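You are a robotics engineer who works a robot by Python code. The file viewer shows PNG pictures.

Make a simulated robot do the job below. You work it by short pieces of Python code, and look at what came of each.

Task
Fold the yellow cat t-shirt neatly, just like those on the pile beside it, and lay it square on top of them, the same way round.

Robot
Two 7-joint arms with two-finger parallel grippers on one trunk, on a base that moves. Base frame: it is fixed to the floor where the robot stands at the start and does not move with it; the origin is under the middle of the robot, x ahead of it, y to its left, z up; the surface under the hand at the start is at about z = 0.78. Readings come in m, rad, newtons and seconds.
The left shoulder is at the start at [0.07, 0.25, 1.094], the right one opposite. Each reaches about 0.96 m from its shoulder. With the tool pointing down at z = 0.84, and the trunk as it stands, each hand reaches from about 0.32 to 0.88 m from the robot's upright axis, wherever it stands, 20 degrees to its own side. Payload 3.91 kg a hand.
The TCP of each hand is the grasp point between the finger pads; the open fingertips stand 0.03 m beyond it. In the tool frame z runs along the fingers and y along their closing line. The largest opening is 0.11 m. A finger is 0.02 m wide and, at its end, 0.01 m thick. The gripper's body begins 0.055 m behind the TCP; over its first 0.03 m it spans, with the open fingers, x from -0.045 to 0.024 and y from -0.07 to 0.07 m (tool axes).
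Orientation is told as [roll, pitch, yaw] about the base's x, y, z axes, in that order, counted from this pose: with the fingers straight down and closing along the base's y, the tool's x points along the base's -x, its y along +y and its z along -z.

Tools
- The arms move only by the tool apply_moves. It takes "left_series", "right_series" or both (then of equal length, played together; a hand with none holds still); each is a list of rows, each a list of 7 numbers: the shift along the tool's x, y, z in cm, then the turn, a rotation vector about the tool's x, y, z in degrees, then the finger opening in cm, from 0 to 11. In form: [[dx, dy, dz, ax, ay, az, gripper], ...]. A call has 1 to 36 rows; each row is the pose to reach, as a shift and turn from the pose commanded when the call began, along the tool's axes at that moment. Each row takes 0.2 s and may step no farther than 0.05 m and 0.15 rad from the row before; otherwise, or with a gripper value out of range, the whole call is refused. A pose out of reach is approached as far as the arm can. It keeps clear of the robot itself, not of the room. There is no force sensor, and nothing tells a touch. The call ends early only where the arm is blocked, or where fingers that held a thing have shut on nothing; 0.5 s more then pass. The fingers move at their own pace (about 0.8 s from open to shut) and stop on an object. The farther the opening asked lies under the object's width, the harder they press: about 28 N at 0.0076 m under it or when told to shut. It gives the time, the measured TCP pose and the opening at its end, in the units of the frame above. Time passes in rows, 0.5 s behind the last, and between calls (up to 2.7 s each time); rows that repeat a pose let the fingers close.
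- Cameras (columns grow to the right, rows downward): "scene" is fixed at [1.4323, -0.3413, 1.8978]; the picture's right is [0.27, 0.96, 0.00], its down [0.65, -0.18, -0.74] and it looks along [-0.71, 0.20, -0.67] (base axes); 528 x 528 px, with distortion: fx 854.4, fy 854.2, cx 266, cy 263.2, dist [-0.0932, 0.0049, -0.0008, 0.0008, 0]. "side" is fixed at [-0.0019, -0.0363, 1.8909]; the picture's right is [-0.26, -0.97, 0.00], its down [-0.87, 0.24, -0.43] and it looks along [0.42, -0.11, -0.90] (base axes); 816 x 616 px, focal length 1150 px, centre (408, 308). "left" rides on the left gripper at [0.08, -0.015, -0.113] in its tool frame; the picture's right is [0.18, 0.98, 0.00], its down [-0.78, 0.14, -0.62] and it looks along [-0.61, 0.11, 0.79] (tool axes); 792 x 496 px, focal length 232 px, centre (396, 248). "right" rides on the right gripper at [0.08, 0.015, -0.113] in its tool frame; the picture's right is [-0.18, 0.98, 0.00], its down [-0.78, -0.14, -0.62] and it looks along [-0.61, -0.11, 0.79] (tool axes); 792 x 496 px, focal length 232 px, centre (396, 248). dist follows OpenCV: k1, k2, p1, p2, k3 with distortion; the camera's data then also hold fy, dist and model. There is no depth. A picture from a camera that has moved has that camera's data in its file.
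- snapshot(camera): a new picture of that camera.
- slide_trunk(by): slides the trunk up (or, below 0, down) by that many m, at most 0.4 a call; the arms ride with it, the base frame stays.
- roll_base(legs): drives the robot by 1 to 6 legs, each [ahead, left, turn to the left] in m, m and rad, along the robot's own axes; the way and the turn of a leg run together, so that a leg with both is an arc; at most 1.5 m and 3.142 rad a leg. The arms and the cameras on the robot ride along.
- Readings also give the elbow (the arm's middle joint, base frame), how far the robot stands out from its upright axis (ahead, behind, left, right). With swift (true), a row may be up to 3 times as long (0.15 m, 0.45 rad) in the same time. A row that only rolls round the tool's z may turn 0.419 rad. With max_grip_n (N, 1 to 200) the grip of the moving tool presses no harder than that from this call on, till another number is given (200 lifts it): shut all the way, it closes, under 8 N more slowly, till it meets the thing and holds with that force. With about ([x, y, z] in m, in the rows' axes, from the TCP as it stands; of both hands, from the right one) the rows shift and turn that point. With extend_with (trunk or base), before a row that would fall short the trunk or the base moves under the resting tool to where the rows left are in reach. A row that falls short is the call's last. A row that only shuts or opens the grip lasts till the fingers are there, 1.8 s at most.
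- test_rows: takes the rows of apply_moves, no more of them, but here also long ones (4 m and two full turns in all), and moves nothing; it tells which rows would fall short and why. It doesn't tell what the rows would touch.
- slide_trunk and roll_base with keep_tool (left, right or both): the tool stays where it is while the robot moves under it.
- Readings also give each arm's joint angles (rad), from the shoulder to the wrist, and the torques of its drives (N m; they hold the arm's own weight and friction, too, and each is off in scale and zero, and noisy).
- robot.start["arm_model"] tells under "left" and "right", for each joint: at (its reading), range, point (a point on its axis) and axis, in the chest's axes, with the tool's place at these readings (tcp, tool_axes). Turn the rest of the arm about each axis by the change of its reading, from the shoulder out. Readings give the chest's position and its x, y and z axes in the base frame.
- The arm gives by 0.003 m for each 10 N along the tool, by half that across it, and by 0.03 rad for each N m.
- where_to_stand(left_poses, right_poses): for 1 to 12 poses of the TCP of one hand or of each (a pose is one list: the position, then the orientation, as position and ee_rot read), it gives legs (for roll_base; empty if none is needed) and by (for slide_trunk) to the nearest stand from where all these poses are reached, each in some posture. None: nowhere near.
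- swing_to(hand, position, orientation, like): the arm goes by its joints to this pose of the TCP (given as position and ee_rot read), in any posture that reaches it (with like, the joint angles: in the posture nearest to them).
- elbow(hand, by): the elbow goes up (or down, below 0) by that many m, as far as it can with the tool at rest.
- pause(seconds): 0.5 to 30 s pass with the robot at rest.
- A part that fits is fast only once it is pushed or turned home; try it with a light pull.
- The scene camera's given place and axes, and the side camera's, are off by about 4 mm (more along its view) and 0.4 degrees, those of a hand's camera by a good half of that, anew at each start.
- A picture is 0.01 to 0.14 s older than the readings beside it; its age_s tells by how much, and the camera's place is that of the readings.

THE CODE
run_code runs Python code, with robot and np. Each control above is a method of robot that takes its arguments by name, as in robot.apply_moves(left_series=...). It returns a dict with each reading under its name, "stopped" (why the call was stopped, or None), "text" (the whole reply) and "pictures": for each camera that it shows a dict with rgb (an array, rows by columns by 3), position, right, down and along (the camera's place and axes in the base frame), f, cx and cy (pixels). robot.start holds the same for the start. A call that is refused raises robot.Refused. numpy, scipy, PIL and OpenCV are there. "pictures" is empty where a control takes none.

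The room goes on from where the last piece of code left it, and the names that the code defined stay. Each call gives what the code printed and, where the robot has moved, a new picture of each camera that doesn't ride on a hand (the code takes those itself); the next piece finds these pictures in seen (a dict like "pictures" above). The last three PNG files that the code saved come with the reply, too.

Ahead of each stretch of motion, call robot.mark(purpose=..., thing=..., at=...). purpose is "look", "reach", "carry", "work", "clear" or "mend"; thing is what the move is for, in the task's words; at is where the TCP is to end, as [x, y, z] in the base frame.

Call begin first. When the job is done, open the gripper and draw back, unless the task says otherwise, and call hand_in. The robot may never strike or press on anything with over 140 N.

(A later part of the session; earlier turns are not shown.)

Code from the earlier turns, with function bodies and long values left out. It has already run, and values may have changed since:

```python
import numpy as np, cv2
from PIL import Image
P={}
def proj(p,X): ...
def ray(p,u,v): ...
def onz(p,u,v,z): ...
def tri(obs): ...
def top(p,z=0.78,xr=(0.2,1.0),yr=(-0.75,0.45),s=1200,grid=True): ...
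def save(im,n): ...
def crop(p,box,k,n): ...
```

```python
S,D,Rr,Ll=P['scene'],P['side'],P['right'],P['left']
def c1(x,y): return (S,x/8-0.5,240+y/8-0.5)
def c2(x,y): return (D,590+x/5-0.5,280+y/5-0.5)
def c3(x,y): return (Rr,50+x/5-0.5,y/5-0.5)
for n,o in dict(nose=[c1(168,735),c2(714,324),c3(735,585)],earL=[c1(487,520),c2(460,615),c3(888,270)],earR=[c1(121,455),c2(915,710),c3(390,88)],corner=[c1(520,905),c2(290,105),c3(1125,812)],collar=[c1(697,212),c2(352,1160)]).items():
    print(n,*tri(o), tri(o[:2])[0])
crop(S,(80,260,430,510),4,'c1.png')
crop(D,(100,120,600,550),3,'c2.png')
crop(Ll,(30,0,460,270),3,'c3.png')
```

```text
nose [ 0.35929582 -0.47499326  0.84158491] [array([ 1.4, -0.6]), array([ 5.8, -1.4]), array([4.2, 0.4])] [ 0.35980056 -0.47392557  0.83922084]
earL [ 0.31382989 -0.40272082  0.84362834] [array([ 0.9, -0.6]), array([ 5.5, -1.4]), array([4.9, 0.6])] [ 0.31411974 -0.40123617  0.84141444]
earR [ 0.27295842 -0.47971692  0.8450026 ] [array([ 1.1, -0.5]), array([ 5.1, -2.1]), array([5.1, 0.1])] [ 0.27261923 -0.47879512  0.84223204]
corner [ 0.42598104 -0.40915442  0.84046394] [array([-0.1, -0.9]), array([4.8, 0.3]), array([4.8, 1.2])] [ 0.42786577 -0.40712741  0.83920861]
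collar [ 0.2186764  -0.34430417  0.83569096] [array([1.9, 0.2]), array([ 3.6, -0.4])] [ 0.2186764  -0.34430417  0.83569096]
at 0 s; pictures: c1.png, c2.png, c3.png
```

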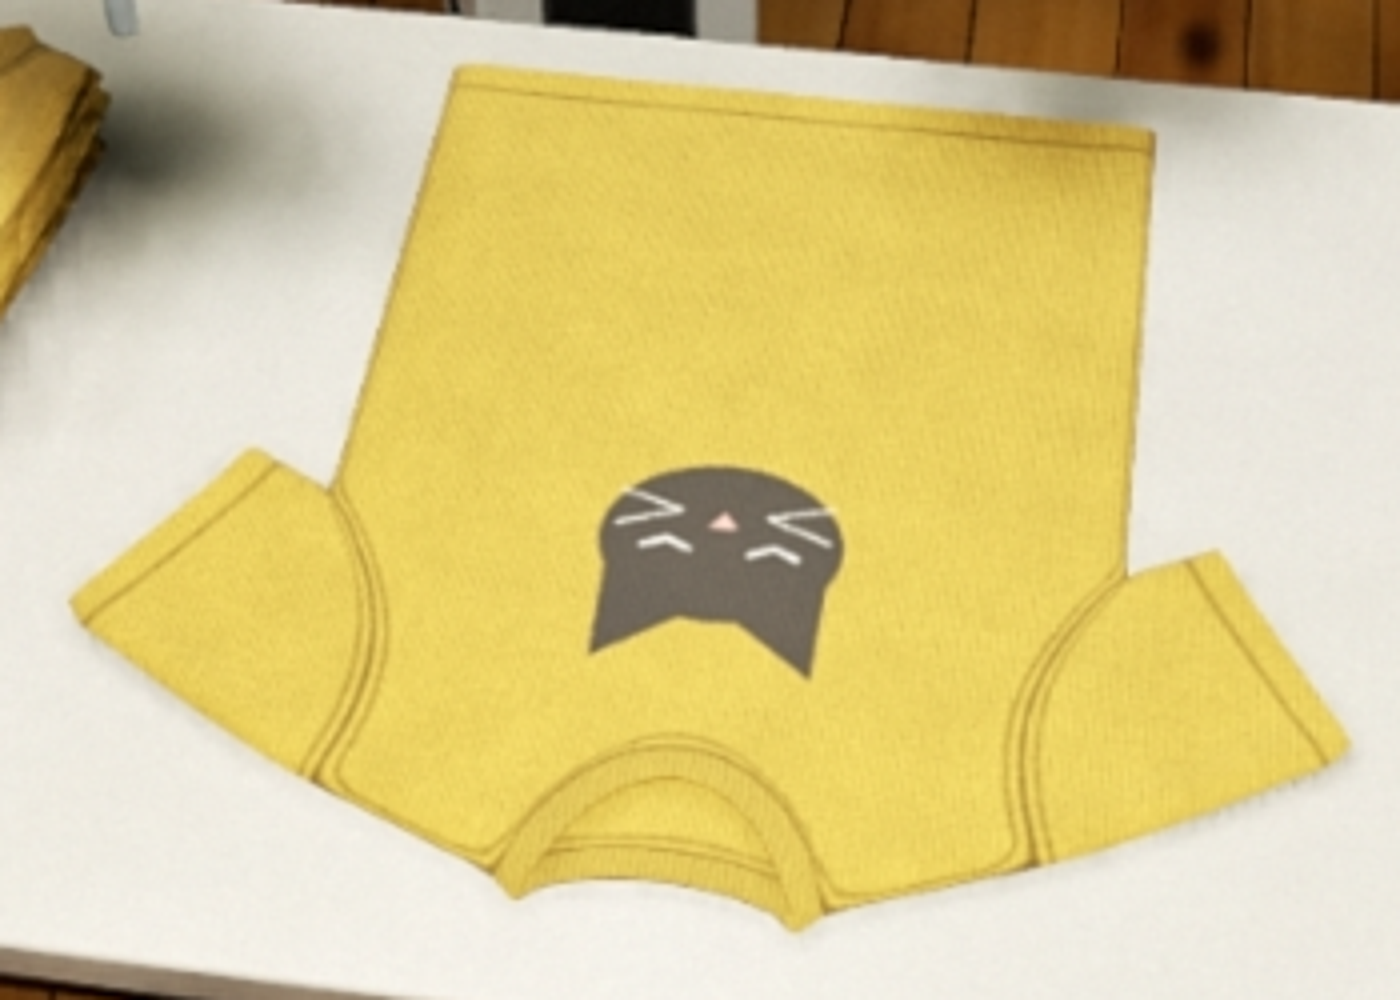

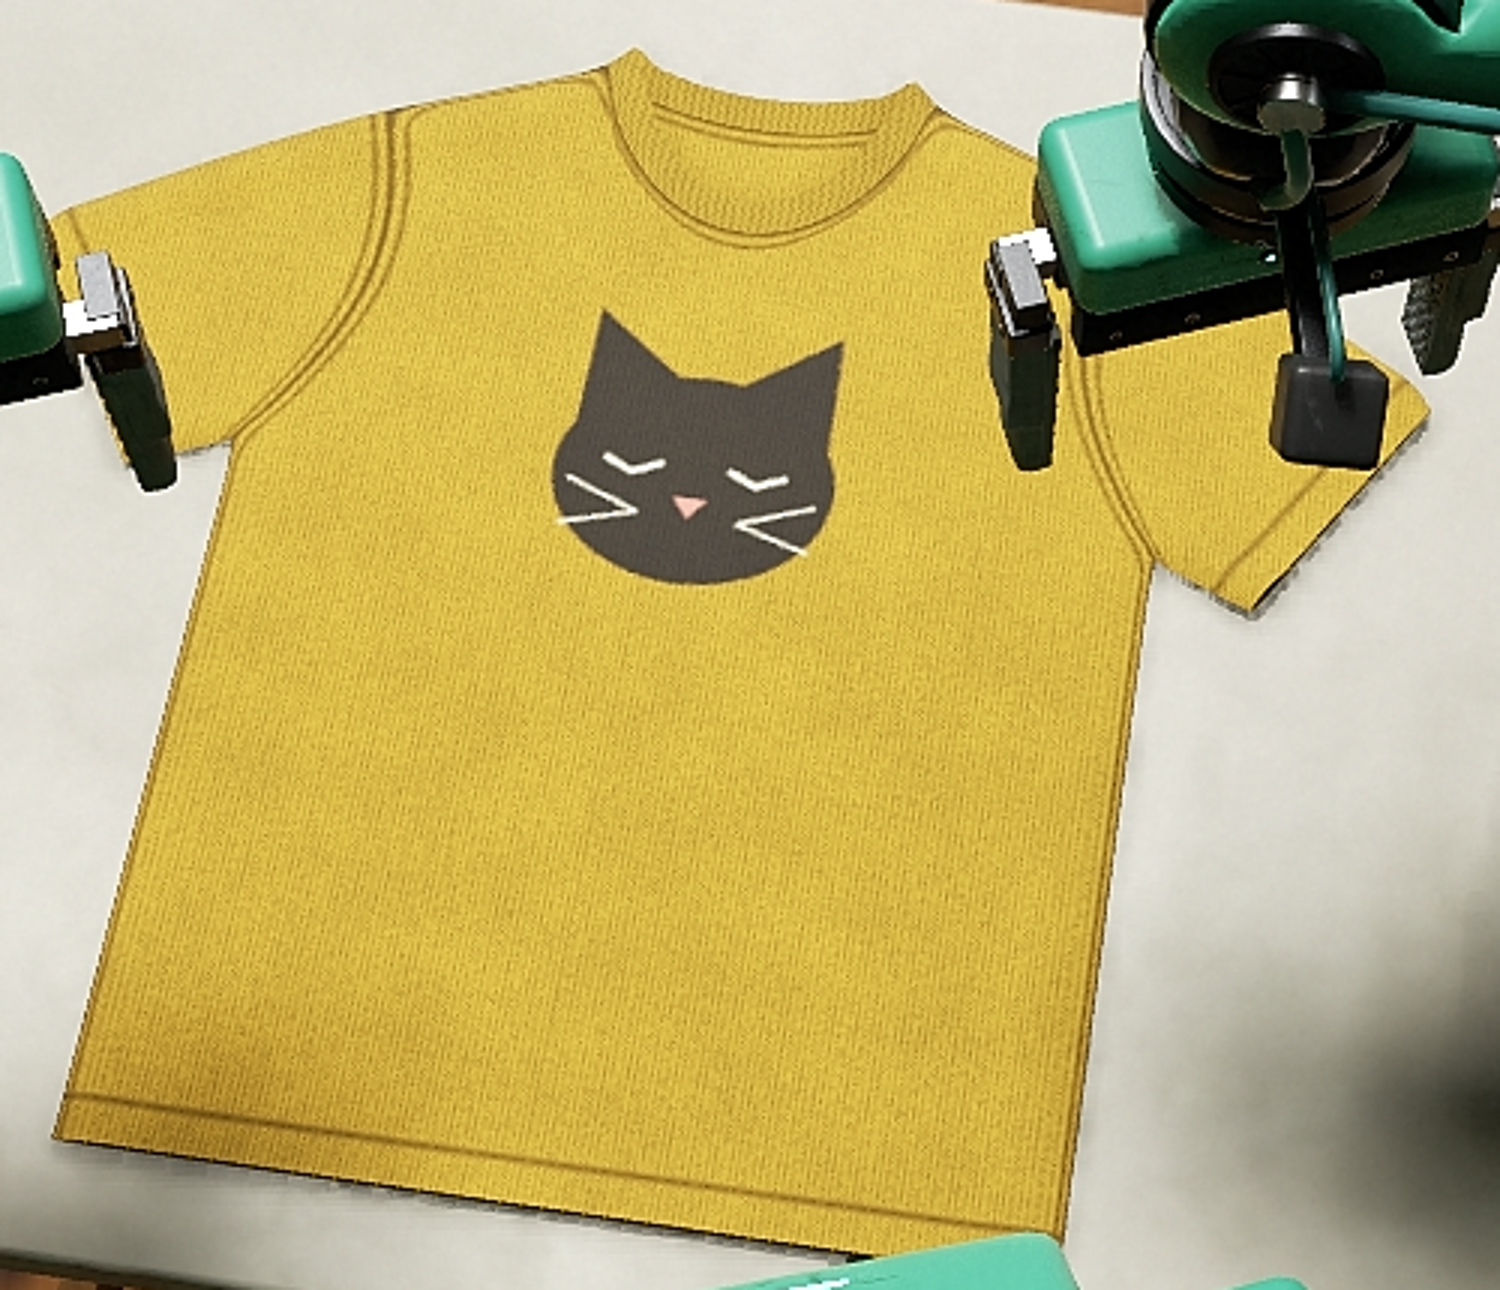

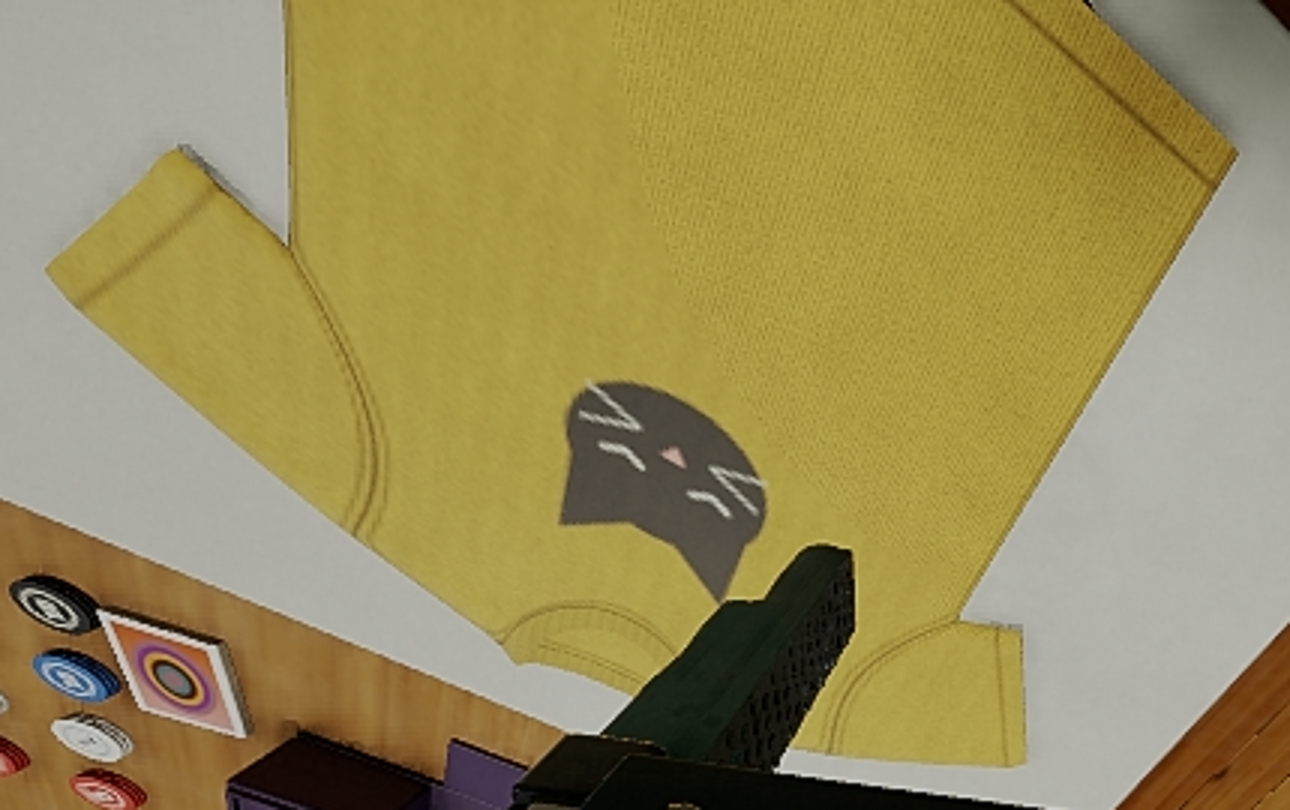

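```python
from scipy.optimize import least_squares
from scipy.spatial.transform import Rotation as Rot
def a(x,y): return ('scene',80+x/4-0.5,260+y/4-0.5)
def b(x,y): return ('side',100+x/3-0.5,120+y/3-0.5)
def c(x,y): return ('left',30+x/3-0.5,y/3-0.5)
def A(x,y): return ('scene',x/8-0.5,240+y/8-0.5)
def B(x,y): return ('side',590+x/5-0.5,280+y/5-0.5)
def C(x,y): return ('right',50+x/5-0.5,y/5-0.5)
def r(x,y): return ('right',x,y)
F=dict(nose=[a(723,523),b(688,505),c(674,457)],
 earR=[a(590,655),b(843,342),c(561,524),r(450,224)],
 earL=[a(809,680),b(604,309),c(721,602)],
 colR=[a(516,899),b(916,82),c(517,664)],
 colL=[a(796,933),b(637,47)],
 hemL=[a(1156,131),b(53,1138),c(1238,153),r(727,18)],
 pitL=[a(1127,575),b(231,441),c(960,619)],
 pitR=[a(331,487),b(1153,566),c(290,246),r(395,172)],
 slR_lo=[a(254,447),b(1253,611),c(178,148),r(374,158)],
 slR_hi=[a(68,604),b(1431,410),c(46,270),r(334,203)],
 slL_lo=[a(1217,549),c(1022,628),r(597,212)],
 slL_hi=[a(1352,745),c(1026,765)],
 shL=[a(1034,866),b(386,112)],
 pnose=[A(168,735),B(714,324),C(735,585)],pearL=[A(487,520),B(460,615),C(888,270)],pearR=[A(121,455),B(915,710),C(390,88)],pcol=[A(697,212),B(352,1160)])
cams=['scene','side','left','right']
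def adj(p,d):
    q=dict(p); R=Rot.from_rotvec(d[3:]).as_matrix()
    q['position']=p['position']+d[:3]
    for k in ['right','down','along']: q[k]=R@p[k]
    return q
names=list(F); X0=np.array([tri([(P[cn],u,v) for cn,u,v in F[n]])[0] for n in names])
def res(x):
    out=[];Q={}
    for i,cn in enumerate(cams):
        d=x[6*i:6*i+6];Q[cn]=adj(P[cn],d)
        sp,sr=(0.004,0.007) if i<2 else (0.004,0.006)
        out+=list(d[:3]/sp)+list(d[3:]/sr)
    X=x[24:-1].reshape(-1,3)
    for n,Xi in zip(names,X):
        for cn,u,v in F[n]: out+=list((proj(Q[cn],Xi)-[u,v])/0.6)
        if n[0]!='p' or n.startswith('pit'): out.append((Xi[2]-x[-1])/0.0015)
    return np.array(out)
sol=least_squares(res,np.r_[np.zeros(24),X0.ravel(),0.785],loss='soft_l1')
print(sol.cost,sol.x[-1]); DC={cn:sol.x[6*i:6*i+6] for i,cn in enumerate(cams)}
for k in DC: print(k,np.round(DC[k],4))
FX=dict(zip(names,sol.x[24:-1].reshape(-1,3)))
for n in names: print(n,np.round(FX[n],4))
Q={cn:adj(P[cn],DC[cn]) for cn in cams}
zs=sol.x[-1]
print('hemR',onz(Q['scene'],*a(458,66)[1:],zs),'shR',onz(Q['scene'],*a(312,779)[1:],zs))
for n,(cn,u,v) in dict(nearL=('scene',1384/3-.5,868/3-.5),near2=('scene',0,739/3-.5),farL=('side',80,77),far2=('side',480,123),far3=('scene',0,1458/3-.5),farR=('right',79,224),R2=('right',0,108)).items(): print(n,onz(Q[cn],u,v,0.78))
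```

```text
18.212870116868263 0.7800568298029568
scene [ 0.0007  0.0009  0.0004 -0.0022 -0.0041 -0.0015]
side [-0.0008 -0.0006 -0.0012 -0.0036  0.0008 -0.0011]
left [-0.0032 -0.0007  0.0015 -0.0065  0.0035  0.0014]
right [ 0.0035  0.0004 -0.0007  0.0152  0.0001 -0.0064]
nose [ 0.5536 -0.104   0.781 ]
earR [ 0.6041 -0.1744  0.7803]
earL [ 0.6402 -0.0927  0.7805]
colR [ 0.7078 -0.2297  0.7796]
colL [ 0.751  -0.1307  0.7796]
hemL [0.3811 0.1532 0.7798]
pitL [0.6234 0.0502 0.7789]
pitR [ 0.4884 -0.2585  0.7792]
slR_lo [ 0.4605 -0.2867  0.7808]
slR_hi [ 0.5212 -0.3745  0.7799]
slL_lo [0.6232 0.0891 0.7809]
slL_hi [0.7306 0.1046 0.7813]
shL [ 0.7472 -0.0325  0.7791]
pnose [ 0.3601 -0.4774  0.8332]
pearL [ 0.3143 -0.4047  0.8351]
pearR [ 0.2727 -0.4826  0.8358]
pcol [ 0.2187 -0.3475  0.8284]
hemR [ 0.24856933 -0.15174742  0.78005683] shR [ 0.63343356 -0.29372956  0.78005683]
nearL [0.42024054 0.32541165 0.78      ]
near2 [ 0.05603212 -0.50959173  0.78      ]
farL [0.90166253 0.11516969 0.78      ]
far2 [ 0.71624788 -0.32287753  0.78      ]
far3 [ 0.62734835 -0.53856793  0.78      ]
farR [ 0.47736964 -0.85234893  0.78      ]
R2 [ 0.30315275 -0.77392356  0.78      ]
at 0 s; pictures: none, as the robot has not moved
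```

```python
hemR=onz(Q['scene'],*a(458,66)[1:],zs)
hc=(hemR+FX['hemL'])/2; cc=(FX['colL']+FX['colR'])/2
th=np.arctan2(*(cc-hc)[1::-1]); print(np.degrees(th), np.linalg.norm(cc-hc))
U=np.array([np.cos(th),np.sin(th),0]);V=np.array([-np.sin(th),np.cos(th),0]);Z=np.array([0,0,1.])
def uv(X): X=np.asarray(X); return np.round([X@U,X@V,X[2]],4)
def W(u,v,z): return u*U+v*V+z*Z
for n in names: print(n,uv(FX[n]))
print('hemR',uv(hemR))
def rect(p,o,e1,e2,r1,r2,s=3000):
    a1=np.arange(r1[1],r1[0],-1/s);a2=np.arange(r2[1],r2[0],-1/s)
    B2,B1=np.meshgrid(a2,a1);Wd=o+B1[...,None]*e1+B2[...,None]*e2
    m=proj(p,Wd).astype(np.float32); m[((Wd-p['position'])@p['along'])<0.02]=-10
    return cv2.remap(p['rgb'],m[...,0],m[...,1],cv2.INTER_CUBIC)
pe=(FX['pearL']+FX['pearR'])/2-FX['pnose'];pe[2]=0;pe/=np.linalg.norm(pe); pv=np.cross(Z,pe)
print('pile dir',np.degrees(np.arctan2(-pe[1],-pe[0])))
ims=[]
for cn in ['side','scene']:
    ims.append(np.hstack([rect(Q[cn],FX['nose'],U,V,(-0.06,0.21),(-0.12,0.12)),rect(Q[cn],FX['pnose'],pe,pv,(-0.06,0.21),(-0.12,0.12))]))
save(ims[0],'c1.png');save(ims[1],'c2.png')
g=cv2.cvtColor(ims[0],cv2.COLOR_RGB2GRAY).astype(float)
m=(g>90).astype(float)
lo=cv2.GaussianBlur(g*m,(0,0),7)/(cv2.GaussianBlur(m,(0,0),7)+1e-3);lo2=cv2.GaussianBlur(g*m,(0,0),45)/(cv2.GaussianBlur(m,(0,0),45)+1e-3)
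save(np.clip(128+(lo/lo2-1)*2500,0,255).astype(np.uint8),'c3.png')
```

```text
-23.577246872937845 0.4522862923412493
nose [0.549  0.1261 0.781 ]
earR [0.6234 0.0818 0.7803]
earL [0.6238 0.1711 0.7805]
colR [0.7406 0.0726 0.7796]
colL [0.7406 0.1806 0.7796]
hemL [0.288  0.2929 0.7798]
pitL [0.5513 0.2953 0.7789]
pitR [ 0.551  -0.0416  0.7792]
slR_lo [ 0.5367 -0.0786  0.7808]
slR_hi [ 0.6275 -0.1348  0.7799]
slL_lo [0.5355 0.3309 0.7809]
slL_hi [0.6278 0.3881 0.7813]
shL [0.6978 0.2691 0.7791]
pnose [ 0.521  -0.2935  0.8332]
pearL [ 0.4499 -0.2452  0.8351]
pearR [ 0.4429 -0.3332  0.8358]
pcol [ 0.3394 -0.231   0.8284]
hemR [ 0.2885 -0.0397  0.7801]
pile dir -26.913974375112577
at 0 s; pictures: c1.png, c2.png, c3.png
```

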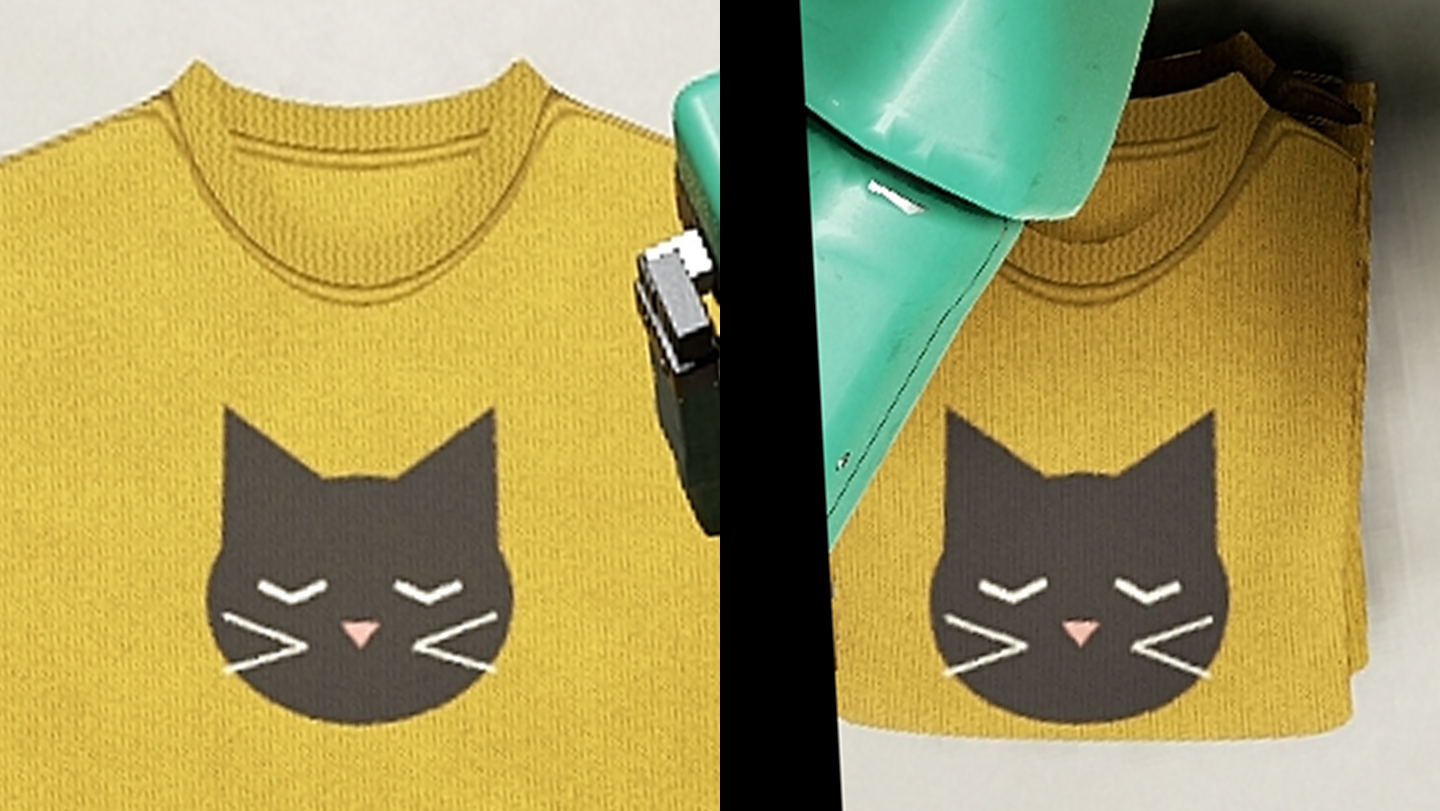

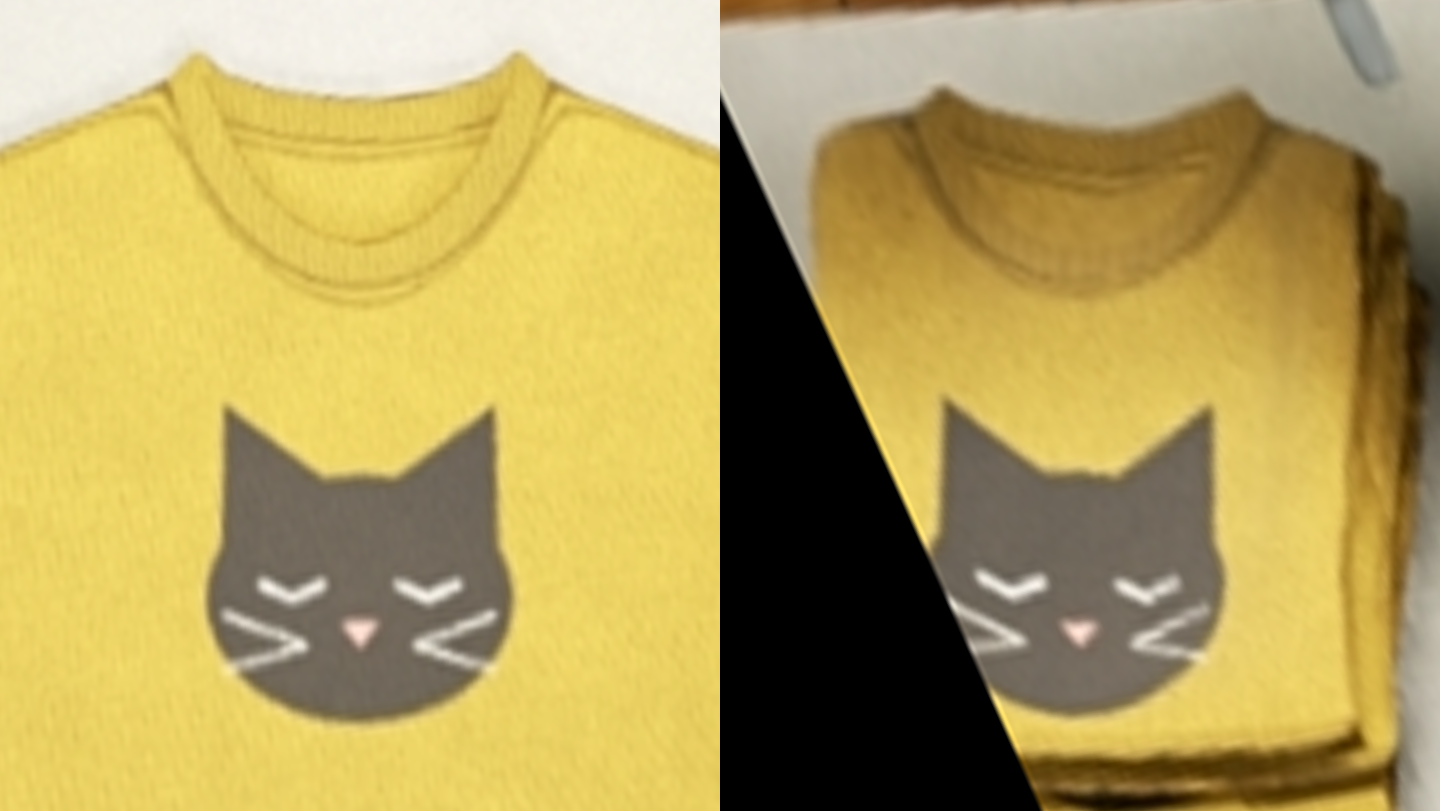

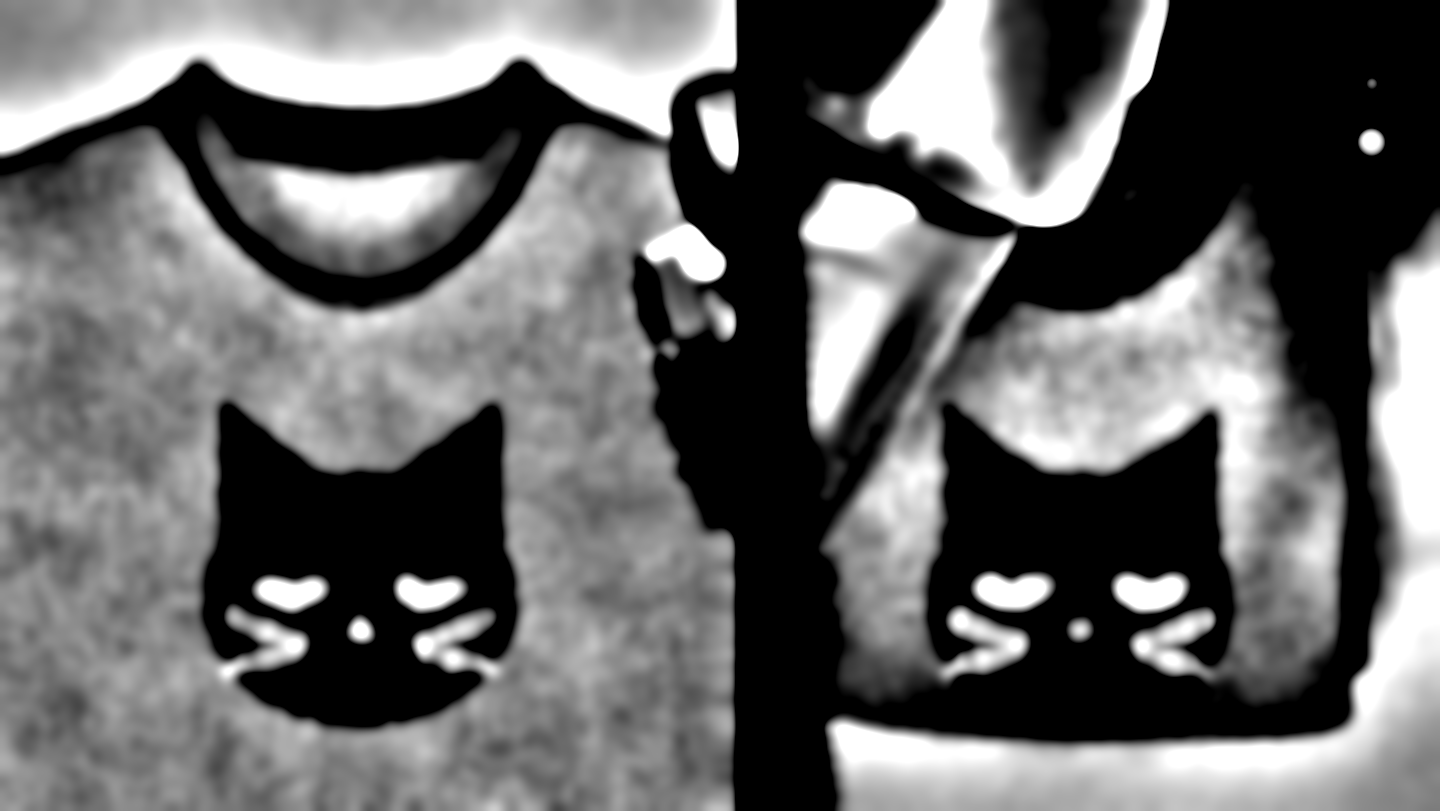

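```python
R0=np.diag([-1.,1,-1])
def Rfrom(rpy): return Rot.from_euler('xyz',rpy).as_matrix()@R0
def rpyfrom(R): return Rot.from_matrix(R@R0.T).as_euler('xyz')
def Rt(roll=0,pitch=0,yaw=0):
    # degrees; yaw about z first (spin of the hand), then roll about table u, pitch about table v
    return Rot.from_rotvec(V*np.radians(pitch)).as_matrix()@Rot.from_rotvec(U*np.radians(roll)).as_matrix()@Rot.from_rotvec(Z*(th+np.radians(yaw))).as_matrix()@R0
st=robot.start
CMD={h:(np.array(st[h+'_position']),Rfrom(st[h+'_ee_rot'])) for h in ['left','right']}
def row(h,p,R,g):
    p0,Ra=CMD[h]
    return [*(Ra.T@(p-p0)*100),*np.degrees(Rot.from_matrix(Ra.T@R).as_rotvec()),g]
def tip(u,v,hh,R): return W(u,v,0.78+hh)-0.03*R[:,2]
print('shelf',onz(Q['scene'],338,166,0),onz(Q['scene'],527,180,0))
def emu(p,R,ub,vb,dz):
    Rb=Rot.from_rotvec(Z*th).as_matrix()
    return Rb.T@(p-W(ub,vb,dz)),Rb.T@R
path=[(0.037,0.1,0),(0.037,0,0),(-0.1,0.2,0),(-0.17,0.37,0),(0.05,0.27,-20),(0.19,0.01,-40),(0.22,0.08,-30)]
for near,far in [('right','left'),('left','right')]:
  for ub,dz in [(-0.04,0.1)]:
    ser={}
    for h,u in [(near,0.305),(far,0.71)]:
        ser[h+'_series']=[row(h,*emu(tip(u,v,hh,Rt(ro)),Rt(ro),ub,0,dz),3) for v,hh,ro in path]
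    try:
        t=robot.test_rows(**ser); print(near,ub,dz,t['text'])
    except robot.Refused as e: print('ref',e)
print(t.keys())
```

```text
shelf [-1.02451941  0.63085127  0.        ] [-0.752538    1.28287215  0.        ]
right -0.04 0.1 left hand would fall short: row 4, 5 (row 4: joint 2 at its end (1 is at the shoulder); short by 0.141 m and 0.0 rad; another posture of the arm reaches the last pose; with extend_with the robot looks for a place from which the rows are in reach)
right hand would fall short: row 6, 7 (row 6: the arm would meet the robot's body; short by 0.076 m and 0.087 rad; no clear posture reaches the last pose from here; it does with the base 0.071 m ahead and 0.071 to the left; it does with the tool turned by [0.262, 0.0, 0.0] rad about the base axes; with extend_with the robot looks for a place from which the rows are in reach)
left -0.04 0.1 right hand would fall short: row 5, 6, 7 (row 5: joint 2 at its end (1 is at the shoulder); short by 0.013 m and 0.017 rad; no clear posture reaches the last pose from here; it does with the base 0.141 m ahead and 0.141 to the left; with extend_with the robot looks for a place from which the rows are in reach)
dict_keys(['stopped', 'text', 'right hand would fall short', 'pictures'])
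at 0 s; pictures: scene, side
```

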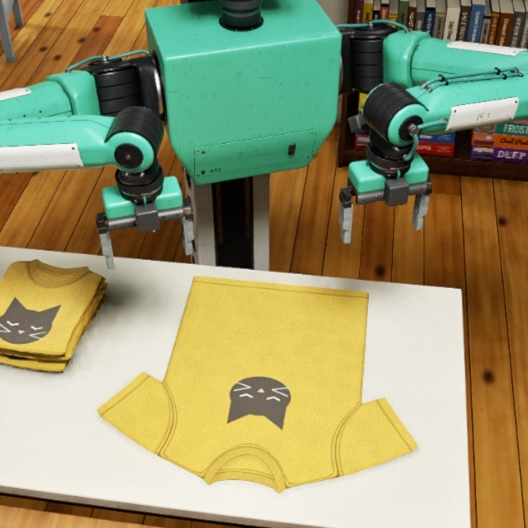

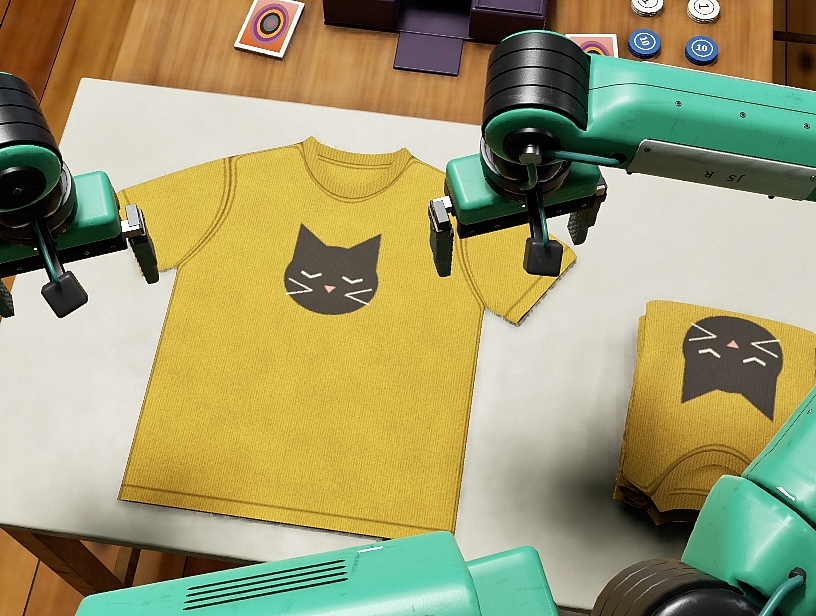

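```python
import time
AM=robot.start['arm_model']
def fk(h,q):
    m=AM[h];R=np.eye(3);t=np.zeros(3);pts=[];axs=[]
    for i in range(7):
        ax=R@np.array(m['axis'][i]);pt=R@np.array(m['point'][i])+t
        pts.append(pt);axs.append(ax)
        Ri=Rot.from_rotvec(ax/np.linalg.norm(ax)*(q[i]-m['at'][i])).as_matrix()
        R=Ri@R;t=Ri@(t-pt)+pt
    return R@np.array(m['tcp'])+t,R@np.array(m['tool_axes']).T,np.array(pts),np.array(axs)
def jac(h,q):
    p,R,pts,axs=fk(h,q); return np.vstack([np.cross(axs,p-pts).T,axs.T])
for h in AM:
    p,R,pts,axs=fk(h,AM[h]['at']); print(h,np.linalg.norm(pts[3]-pts[1]),np.linalg.norm(pts[5]-pts[3]),np.linalg.norm(p-pts[5]))
def emu(p,R,ub,vb,dz,hd=0):
    Rb=Rot.from_rotvec(Z*(th+np.radians(hd))).as_matrix()
    return Rb.T@(p-W(ub,vb,dz)),Rb.T@R
def test(near,far,path,ub,vb,dz,hd,pf=0,pn=0):
    ser={}
    for h,u,pi in [(near,0.305,pn),(far,0.71,pf)]:
        ser[h+'_series']=[row(h,*emu(tip(u,v,hh,Rt(ro,pi)),Rt(ro,pi),ub,vb,dz,hd),3) for v,hh,ro in path]
    return robot.test_rows(**ser)['text']
path=[(0.037,0.1,0),(0.037,0,0),(-0.1,0.2,-10),(-0.17,0.37,-25),(0.05,0.27,-35),(0.19,0.01,-35),(0.22,0.08,-30)]
for near,far in [('right','left'),('left','right')]:
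  for ub,vb,dz,hd in [(-0.05,0.1,0.1,0),(-0.08,0.1,0.1,0),(-0.05,0.15,0.1,0),(-0.05,0.05,0.1,0)]:
    t0=time.time();print(near,ub,vb,dz,hd,test(near,far,path,ub,vb,dz,hd)[:600],time.time()-t0)
```

```text
left 0.4005255672238665 0.37049476379565743 0.19001592038563506
right 0.40053913666457114 0.370595965979124 0.19000539466025695
right -0.05 0.1 0.1 0 left hand would fall short: row 2, 3, 4, 5 (row 2: the arm is stretched; short by 0.039 m and 0.0 rad; another posture of the arm reaches the last pose; with extend_with the robot looks for a place from which the rows are in reach) 0.5152819156646729
right -0.08 0.1 0.1 0 left hand would fall short: row 1, 2, 3, 4, 5 (row 1: the arm is stretched; short by 0.021 m and 0.0 rad; another posture of the arm reaches the last pose; with extend_with the robot looks for a place from which the rows are in reach) 0.5438823699951172
right -0.05 0.15 0.1 0 left hand would fall short: row 1, 2, 3, 4, 5 (row 1: joint 2 at its end (1 is at the shoulder); short by 0.015 m and 0.0 rad; another posture of the arm reaches the last pose; with extend_with the robot looks for a place from which the rows are in reach) 0.4706547260284424
right -0.05 0.05 0.1 0 left hand would fall short: row 3, 4 (row 3: joint 2 at its end (1 is at the shoulder); short by 0.024 m and 0.017 rad; another posture of the arm reaches the last pose; with extend_with the robot looks for a place from which the rows are in reach)
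right hand would fall short: row 6 (row 6: the arm would meet the robot's body; short by 0.003 m and 0.0 rad; another posture of the arm reaches the last pose; with extend_with the robot looks for a place from which the rows are in reach) 1.165757656097412
left -0.05 0.1 0.1 0 left hand would fall short: row 4 (row 4: the arm would meet the other arm; short by 0.024 m and 0.035 rad; another posture of the arm reaches the last pose; with extend_with the robot looks for a place from which the rows are in reach)
right hand would fall short: row 6, 7 (row 6: joint 2 at its end (1 is at the shoulder); short by 0.247 m and 0.0 rad; no clear posture reaches the last pose from here; it does with the base 0.2 m ahead and 0.0 to the left; with extend_with the robot looks for a place from which the rows are in reach) 1.2508013248443604
left -0.08 0.1 0.1 0 left hand would fall short: row 4 (row 4: the arm would meet the other arm; short by 0.045 m and 0.07 rad; another posture of the arm reaches the last pose; with extend_with the robot looks for a place from which the rows are in reach)
right hand would fall short: row 5, 6, 7 (row 5: the arm would meet the other arm; short by 0.221 m and 0.157 rad; no clear posture reaches the last pose from here; it does with the base 0.141 m ahead and 0.141 to the left; with extend_with the robot looks for a place from which the rows are in reach) 1.4552958011627197
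left -0.05 0.15 0.1 0 left hand would fall short: row 4 (row 4: the arm would meet the other arm; short by 0.071 m and 0.105 rad; another posture of the arm reaches the last pose; with extend_with the robot looks for a place from which the rows are in reach)
right hand would fall short: row 4, 6, 7 (row 4: the arm would meet the other arm; short by 0.035 m and 0.052 rad; no clear posture reaches the last pose from here; it does with the base 0.071 m ahead and 0.071 to the left and the trunk moved by -0.15; with extend_with the robot looks for a place from which the rows are in reach) 1.2676680088043213
left -0.05 0.05 0.1 0 right hand would fall short: row 5, 6, 7 (row 5: joint 2 at its end (1 is at the shoulder); short by 0.031 m and 0.017 rad; no clear posture reaches the last pose from here; it does with the base 0.141 m ahead and 0.141 to the left; with extend_with the robot looks for a place from which the rows are in reach) 0.6664280891418457
at 0 s; pictures: scene, side
```

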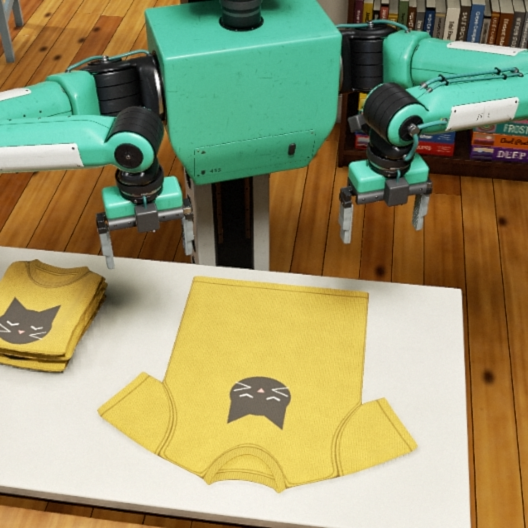

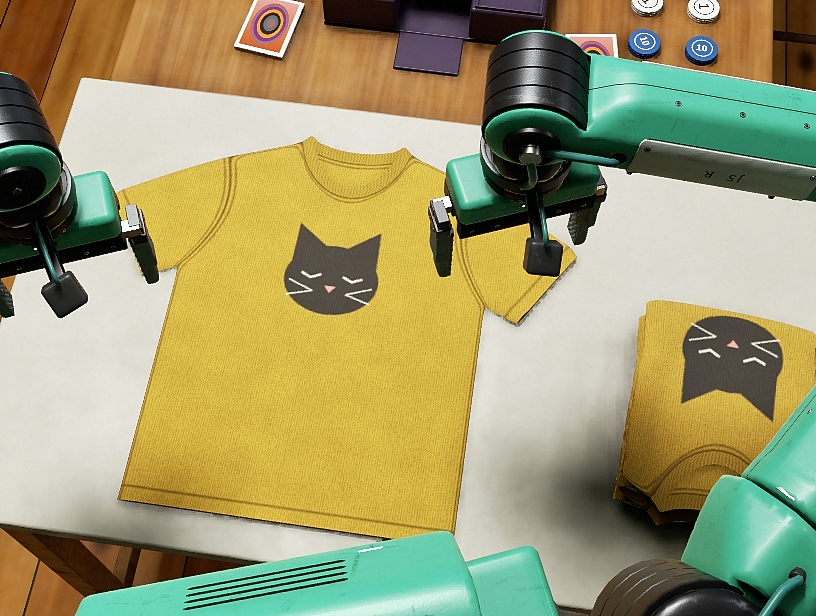

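```python
path=[(0.037,0.1,0),(0.037,0,0),(-0.06,0.2,-5),(-0.16,0.37,-15),(0.05,0.25,-30),(0.19,0.01,-40),(0.23,0.08,-40)]
for ub,vb,dz,hd,pf in [(-0.06,0.08,0.1,0,-15),(-0.07,0.05,0.1,0,-20),(-0.07,0.05,0.15,0,-20),(-0.08,0.08,0.08,0,-20),(-0.08,0.05,0.05,0,-20),(-0.08,0.08,0.08,-8,-15),(-0.08,0.12,0.08,-8,-15)]:
    print(ub,vb,dz,hd,pf,test('right','left',path,ub,vb,dz,hd,pf)[:700],'\n')
```

```text
-0.06 0.08 0.1 0 -15 left hand would fall short: row 4 (row 4: joint 2 at its end (1 is at the shoulder); short by 0.073 m and 0.07 rad; another posture of the arm reaches the last pose; with extend_with the robot looks for a place from which the rows are in reach)
right hand would fall short: row 7 (row 7: the arm would meet the robot's body; short by 0.026 m and 0.0 rad; no clear posture reaches the last pose from here; it does with the base 0.071 m ahead and 0.071 to the left; it does with the tool turned by [0.0, 0.192, -0.175] rad about the base axes; with extend_with the robot looks for a place from which the rows are in reach) 

-0.07 0.05 0.1 0 -20 right hand would fall short: row 6, 7 (row 6: the arm would meet the robot's body; short by 0.019 m and 0.017 rad; no clear posture reaches the last pose from here; it does with the base 0.071 m ahead and 0.071 to the left; it does with the tool turned by [0.192, 0.14, -0.122] rad about the base axes; with extend_with the robot looks for a place from which the rows are in reach) 

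-0.07 0.05 0.15 0 -20 right hand would fall short: row 6, 7 (row 6: the arm would meet the robot's body; short by 0.041 m and 0.017 rad; no clear posture reaches the last pose from here; it does with the base 0.071 m ahead and 0.071 to the left; it does with the tool turned by [0.262, 0.0, 0.0] rad about the base axes; with extend_with the robot looks for a place from which the rows are in reach) 

-0.08 0.08 0.08 0 -20 left hand would fall short: row 4 (row 4: joint 2 at its end (1 is at the shoulder); short by 0.085 m and 0.087 rad; another posture of the arm reaches the last pose; with extend_with the robot looks for a place from which the rows are in reach)
right hand would fall short: row 7 (row 7: joint 2, 6 at its end (1 is at the shoulder); short by 0.011 m and 0.0 rad; no clear posture reaches the last pose from here; it does with the base 0.071 m ahead and 0.071 to the left; it does with the tool turned by [0.192, 0.14, -0.122] rad about the base axes; with extend_with the robot looks for a place from which the rows are in reach) 

-0.08 0.05 0.05 0 -20 left hand would fall short: row 4 (row 4: joint 2 at its end (1 is at the shoulder); short by 0.048 m and 0.035 rad; another posture of the arm reaches the last pose; with extend_with the robot looks for a place from which the rows are in reach)
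right hand would fall short: row 7 (row 7: joint 2, 6 at its end (1 is at the shoulder); short by 0.072 m and 0.0 rad; no clear posture reaches the last pose from here; it does with the base 0.071 m ahead and 0.071 to the left; it does with the tool turned by [0.262, 0.0, 0.0] rad about the base axes; with extend_with the robot looks for a place from which the rows are in reach) 

-0.08 0.08 0.08 -8 -15 left hand would fall short: row 4 (row 4: joint 2 at its end (1 is at the shoulder); short by 0.02 m and 0.017 rad; another posture of the arm reaches the last pose; with extend_with the robot looks for a place from which the rows are in reach)
right hand would fall short: row 6, 7 (row 6: the arm would meet the robot's body; short by 0.041 m and 0.017 rad; no clear posture reaches the last pose from here; it does with the base 0.0 m ahead and 0.1 to the left; it does with the tool turned by [0.332, 0.332, -0.244] rad about the base axes; with extend_with the robot looks for a place from which the rows are in reach) 

-0.08 0.12 0.08 -8 -15 left hand would fall short: row 4 (row 4: joint 2 at its end (1 is at the shoulder); short by 0.085 m and 0.087 rad; another posture of the arm reaches the last pose; with extend_with the robot looks for a place from which the rows are in reach)
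right hand would fall short: row 7 (row 7: the arm would meet the robot's body; short by 0.062 m and 0.0 rad; no clear posture reaches the last pose from here; it does with the base 0.071 m ahead and 0.071 to the left; it does with the tool turned by [0.157, 0.175, -0.122] rad about the base axes; with extend_with the robot looks for a place from which the rows are in reach)
at 0 s; pictures: scene, side
```

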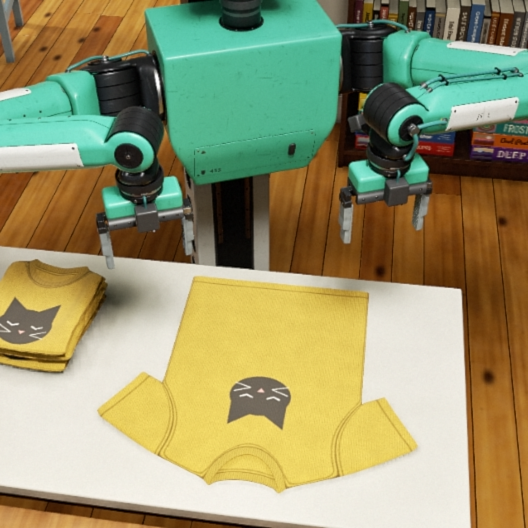

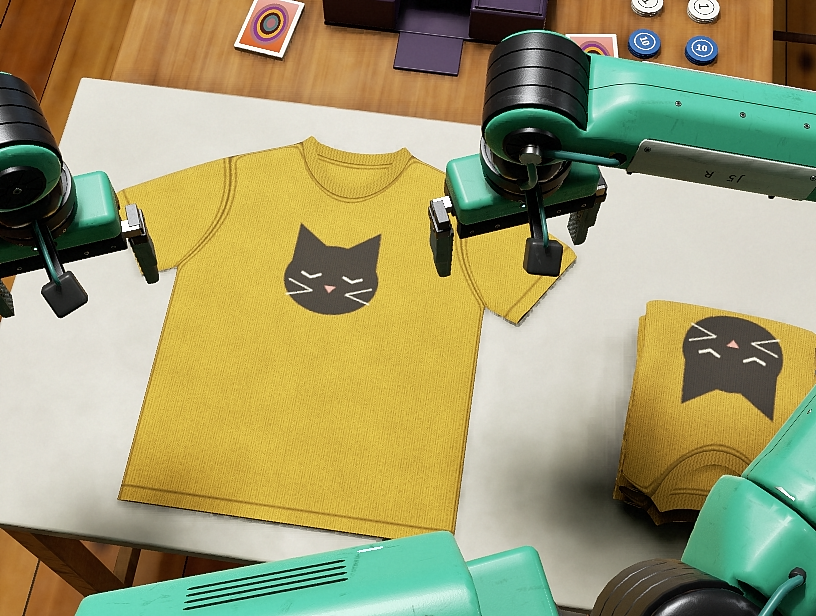

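```python
def test2(pl,pr,ub,vb,dz,hd=0):
    ser={}
    for h,pp in [('left',pl),('right',pr)]:
        ser[h+'_series']=[row(h,*emu(tip(u,v,hh,Rt(*o)),Rt(*o),ub,vb,dz,hd),3) for u,v,hh,o in pp]
    import re
    t=robot.test_rows(**ser)['text']
    return re.sub(r'; (another|no clear|with ext)[^\n]*','',t)
path=[(0.037,0.1,0),(0.037,0,0),(-0.06,0.2,-20),(-0.17,0.37,-35),(0.05,0.25,-38),(0.18,0.01,-40),(0.20,0.05,-40),(0.16,0.10,-25)]
for ub,vb,dz,pf,pn in [(-0.07,0.07,0.1,-18,10),(-0.07,0.10,0.1,-18,10),(-0.07,0.04,0.1,-18,12),(-0.10,0.06,0.08,-22,10),(-0.10,0.09,0.08,-22,5),(-0.07,0.07,0.04,-18,10)]:
    pl=[(0.703,v,hh,(ro,pf)) for v,hh,ro in path]+[(0.615,-0.15,0.05,(0,pf)),(0.615,-0.15,0.0,(0,pf)),(0.615,0.0,0.16,(-15,pf)),(0.615,0.16,0.02,(-35,pf))]
    pr=[(0.303,v,hh,(ro,pn)) for v,hh,ro in path]+[(0.303,-0.07,0.05,(0,pn)),(0.303,-0.07,0.0,(0,pn)),(0.303,0.0,0.07,(-15,pn)),(0.303,0.07,0.02,(-35,pn))]
    print(ub,vb,dz,pf,pn,test2(pl,pr,ub,vb,dz),'\n')
```

```text
-0.07 0.07 0.1 -18 10 every row is in reach 

-0.07 0.1 0.1 -18 10 left hand would fall short: row 9, 10 (row 9: joint 2 at its end (1 is at the shoulder); short by 0.014 m and 0.017 rad 

-0.07 0.04 0.1 -18 12 right hand would fall short: row 6, 7 (row 6: the arm would meet the robot's body; short by 0.02 m and 0.0 rad 

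-0.1 0.06 0.08 -22 10 every row is in reach 

-0.1 0.09 0.08 -22 5 left hand would fall short: row 4, 9, 10 (row 4: joint 2 at its end (1 is at the shoulder); short by 0.025 m and 0.035 rad 

-0.07 0.07 0.04 -18 10 every row is in reach
at 0 s; pictures: scene, side
```

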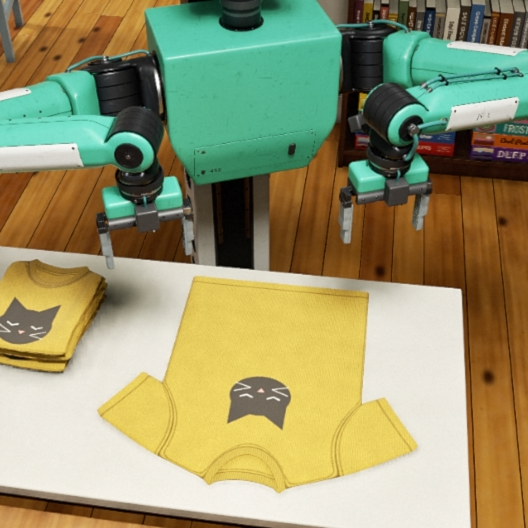

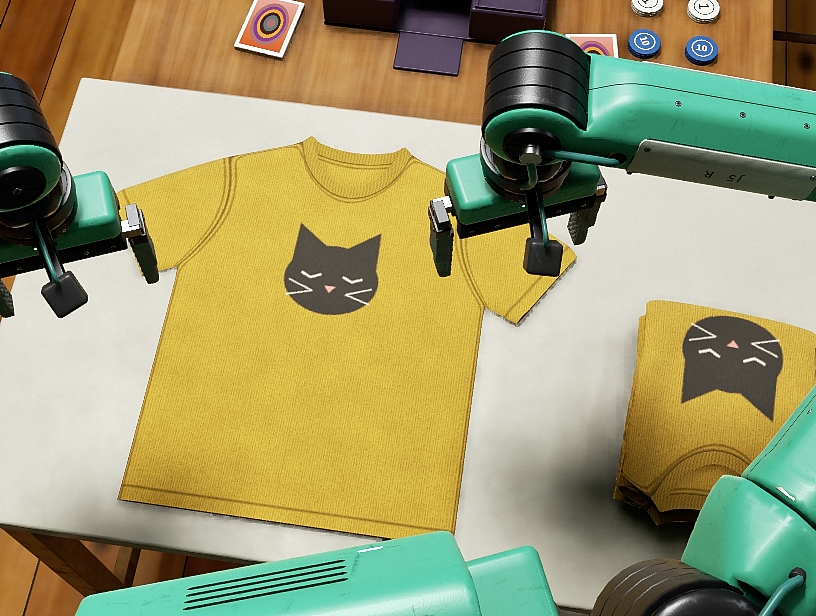

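```python
def Rt(roll=0,pitch=0,yaw=0):
    return Rot.from_rotvec(U*np.radians(roll)).as_matrix()@Rot.from_rotvec(V*np.radians(pitch)).as_matrix()@Rot.from_rotvec(Z*(th+np.radians(yaw))).as_matrix()@R0
for ub,vb,dz,pf,pn in [(-0.07,0.07,0.0,-18,10),(-0.07,0.07,0.06,-18,10),(-0.07,0.07,0.06,-15,6),(-0.07,0.06,0.06,-15,10),(-0.08,0.06,0.0,-18,8),(-0.08,0.06,0.06,-18,5)]:
    pl=[(0.703,v,hh,(ro,pf)) for v,hh,ro in path]+[(0.615,-0.15,0.05,(0,pf)),(0.615,-0.15,0.0,(0,pf)),(0.615,0.0,0.16,(-15,pf)),(0.615,0.16,0.02,(-35,pf))]
    pr=[(0.303,v,hh,(ro,pn)) for v,hh,ro in path]+[(0.303,-0.07,0.05,(0,pn)),(0.303,-0.07,0.0,(0,pn)),(0.303,0.0,0.07,(-15,pn)),(0.303,0.07,0.02,(-35,pn))]
    print(ub,vb,dz,pf,pn,test2(pl,pr,ub,vb,dz),'\n')
```

```text
-0.07 0.07 0.0 -18 10 every row is in reach 

-0.07 0.07 0.06 -18 10 every row is in reach 

-0.07 0.07 0.06 -15 6 every row is in reach 

-0.07 0.06 0.06 -15 10 every row is in reach 

-0.08 0.06 0.0 -18 8 left hand would fall short: row 4 (row 4: the arm would meet the robot's body; short by 0.003 m and 0.0 rad 

-0.08 0.06 0.06 -18 5 every row is in reach
at 0 s; pictures: scene, side
```

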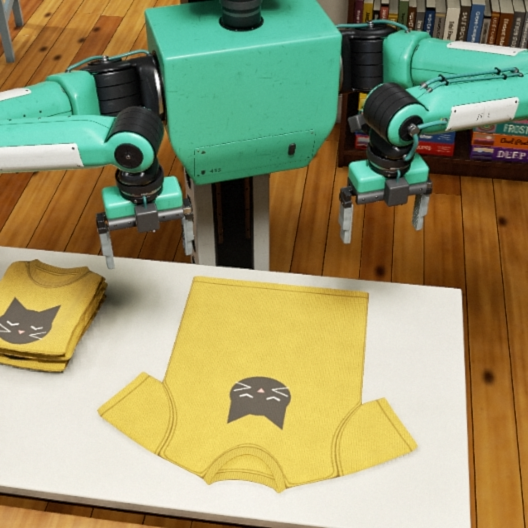

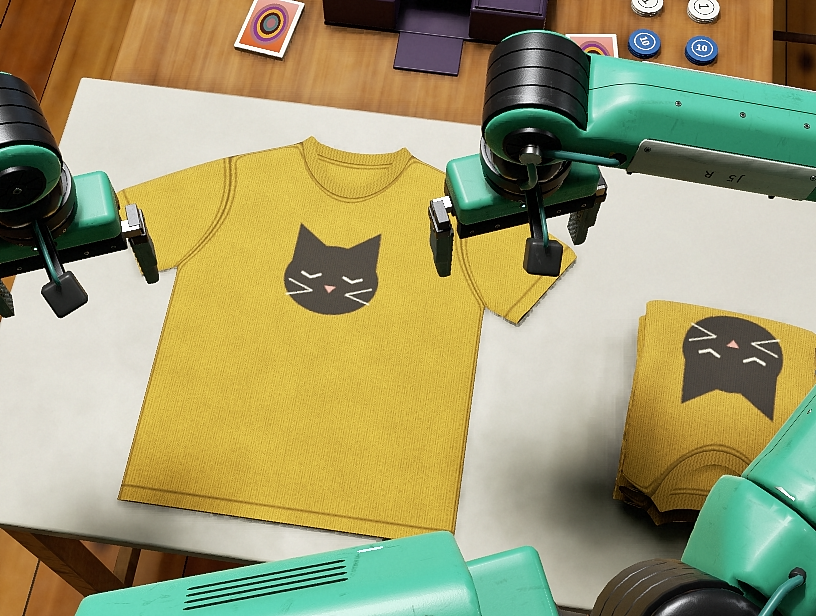

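```python
GR={'left':11.,'right':11.}
def show(r):
    for h in ['left','right']:
        p=np.array(r[h+'_position']);R=Rfrom(r[h+'_ee_rot']);t=p+0.03*R[:,2]
        print(h,'tip uvh',uv(t)-[0,0,0.78],'err mm',np.round([(p-CMD[h][0])@e*1000 for e in (U,V,Z)],1),'rot err',np.round(np.degrees(Rot.from_matrix(R@CMD[h][1].T).as_rotvec()),1),'w',r[h+'_width'],'tq',r[h+'_joint torques'])
    print('stopped',r['stopped'],'clock',r['clock'],'base',r['robot x, y, heading'],'chest',r['chest position'])
def sync(r):
    for h in ['left','right']: CMD[h]=(np.array(r[h+'_position']),Rfrom(r[h+'_ee_rot']))
def leg(r,ub,vb,hd=0):
    x,y,a0=r['robot x, y, heading'];d=W(ub,vb,0)[:2]-[x,y];t=th+np.radians(hd)-a0
    an=-(a0+t/2);k=1 if abs(t)<1e-3 else (t/2)/np.sin(t/2)
    w=k*np.array([[np.cos(an),-np.sin(an)],[np.sin(an),np.cos(an)]])@d
    return [float(w[0]),float(w[1]),float(t)]
robot.mark(purpose='reach',thing='yellow cat t-shirt',at=W(0.703,0.036,0.81).tolist())
lg=leg(robot.start,-0.07,0.065);print(lg)
last=robot.roll_base(legs=[lg]);sync(last);show(last);print(last['text'])
print(uv([*last['robot x, y, heading'][:2],0]))
```

```text
[-0.05366018728422535, 0.0772335197170062, -0.41550058648830257]
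left tip uvh [0.4209 0.1854 0.243 ] err mm [0. 0. 0.] rot err [0. 0. 0.] w 0.11 tq [28.47, -1.17, 6.88, -3.18, 0.07, 0.04, 0.04]
right tip uvh [ 0.3689 -0.182   0.2301] err mm [0. 0. 0.] rot err [0. 0. 0.] w 0.11 tq [15.76, -4.55, 7.92, -3.87, -0.16, -0.12, -0.04]
stopped None clock 1.9 base [-0.0373, 0.0863, -0.396] chest [-0.0335, 0.085, 1.0935]
clock: 1.9
left_position: [0.4598, 0.0014, 1.053]
left_ee_rot: [0.007, -0.003, -0.4]
left_width: 0.11
left_joint angles: [1.847, 0.625, -1.485, 1.962, 1.866, -1.716, 1.367]
left_joint torques: [28.47, -1.17, 6.88, -3.18, 0.07, 0.04, 0.04]
left_elbow: [0.508, 0.3649, 1.1871]
right_position: [0.2655, -0.3143, 1.0401]
right_ee_rot: [-0.005, 0.005, -0.396]
right_width: 0.11
right_joint angles: [1.972, 1.03, -1.613, 2.196, -1.225, 1.7, -1.962]
right_joint torques: [15.76, -4.55, 7.92, -3.87, -0.16, -0.12, -0.04]
right_elbow: [-0.0088, -0.5569, 1.1801]
trunk travel left (down, up): [-0.529, 0.411]
robot x, y, heading: [-0.0373, 0.0863, -0.396]
stands out: [0.53, 0.29, 0.54, 0.65]
chest position: [-0.0335, 0.085, 1.0935]
chest axes: [[0.9209, -0.3897, -0.0032], [0.3897, 0.9209, 0.0005], [0.0027, -0.0017, 1.0]]
[-0.0687  0.0642  0.    ]
at 2 s; pictures: scene, side
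```

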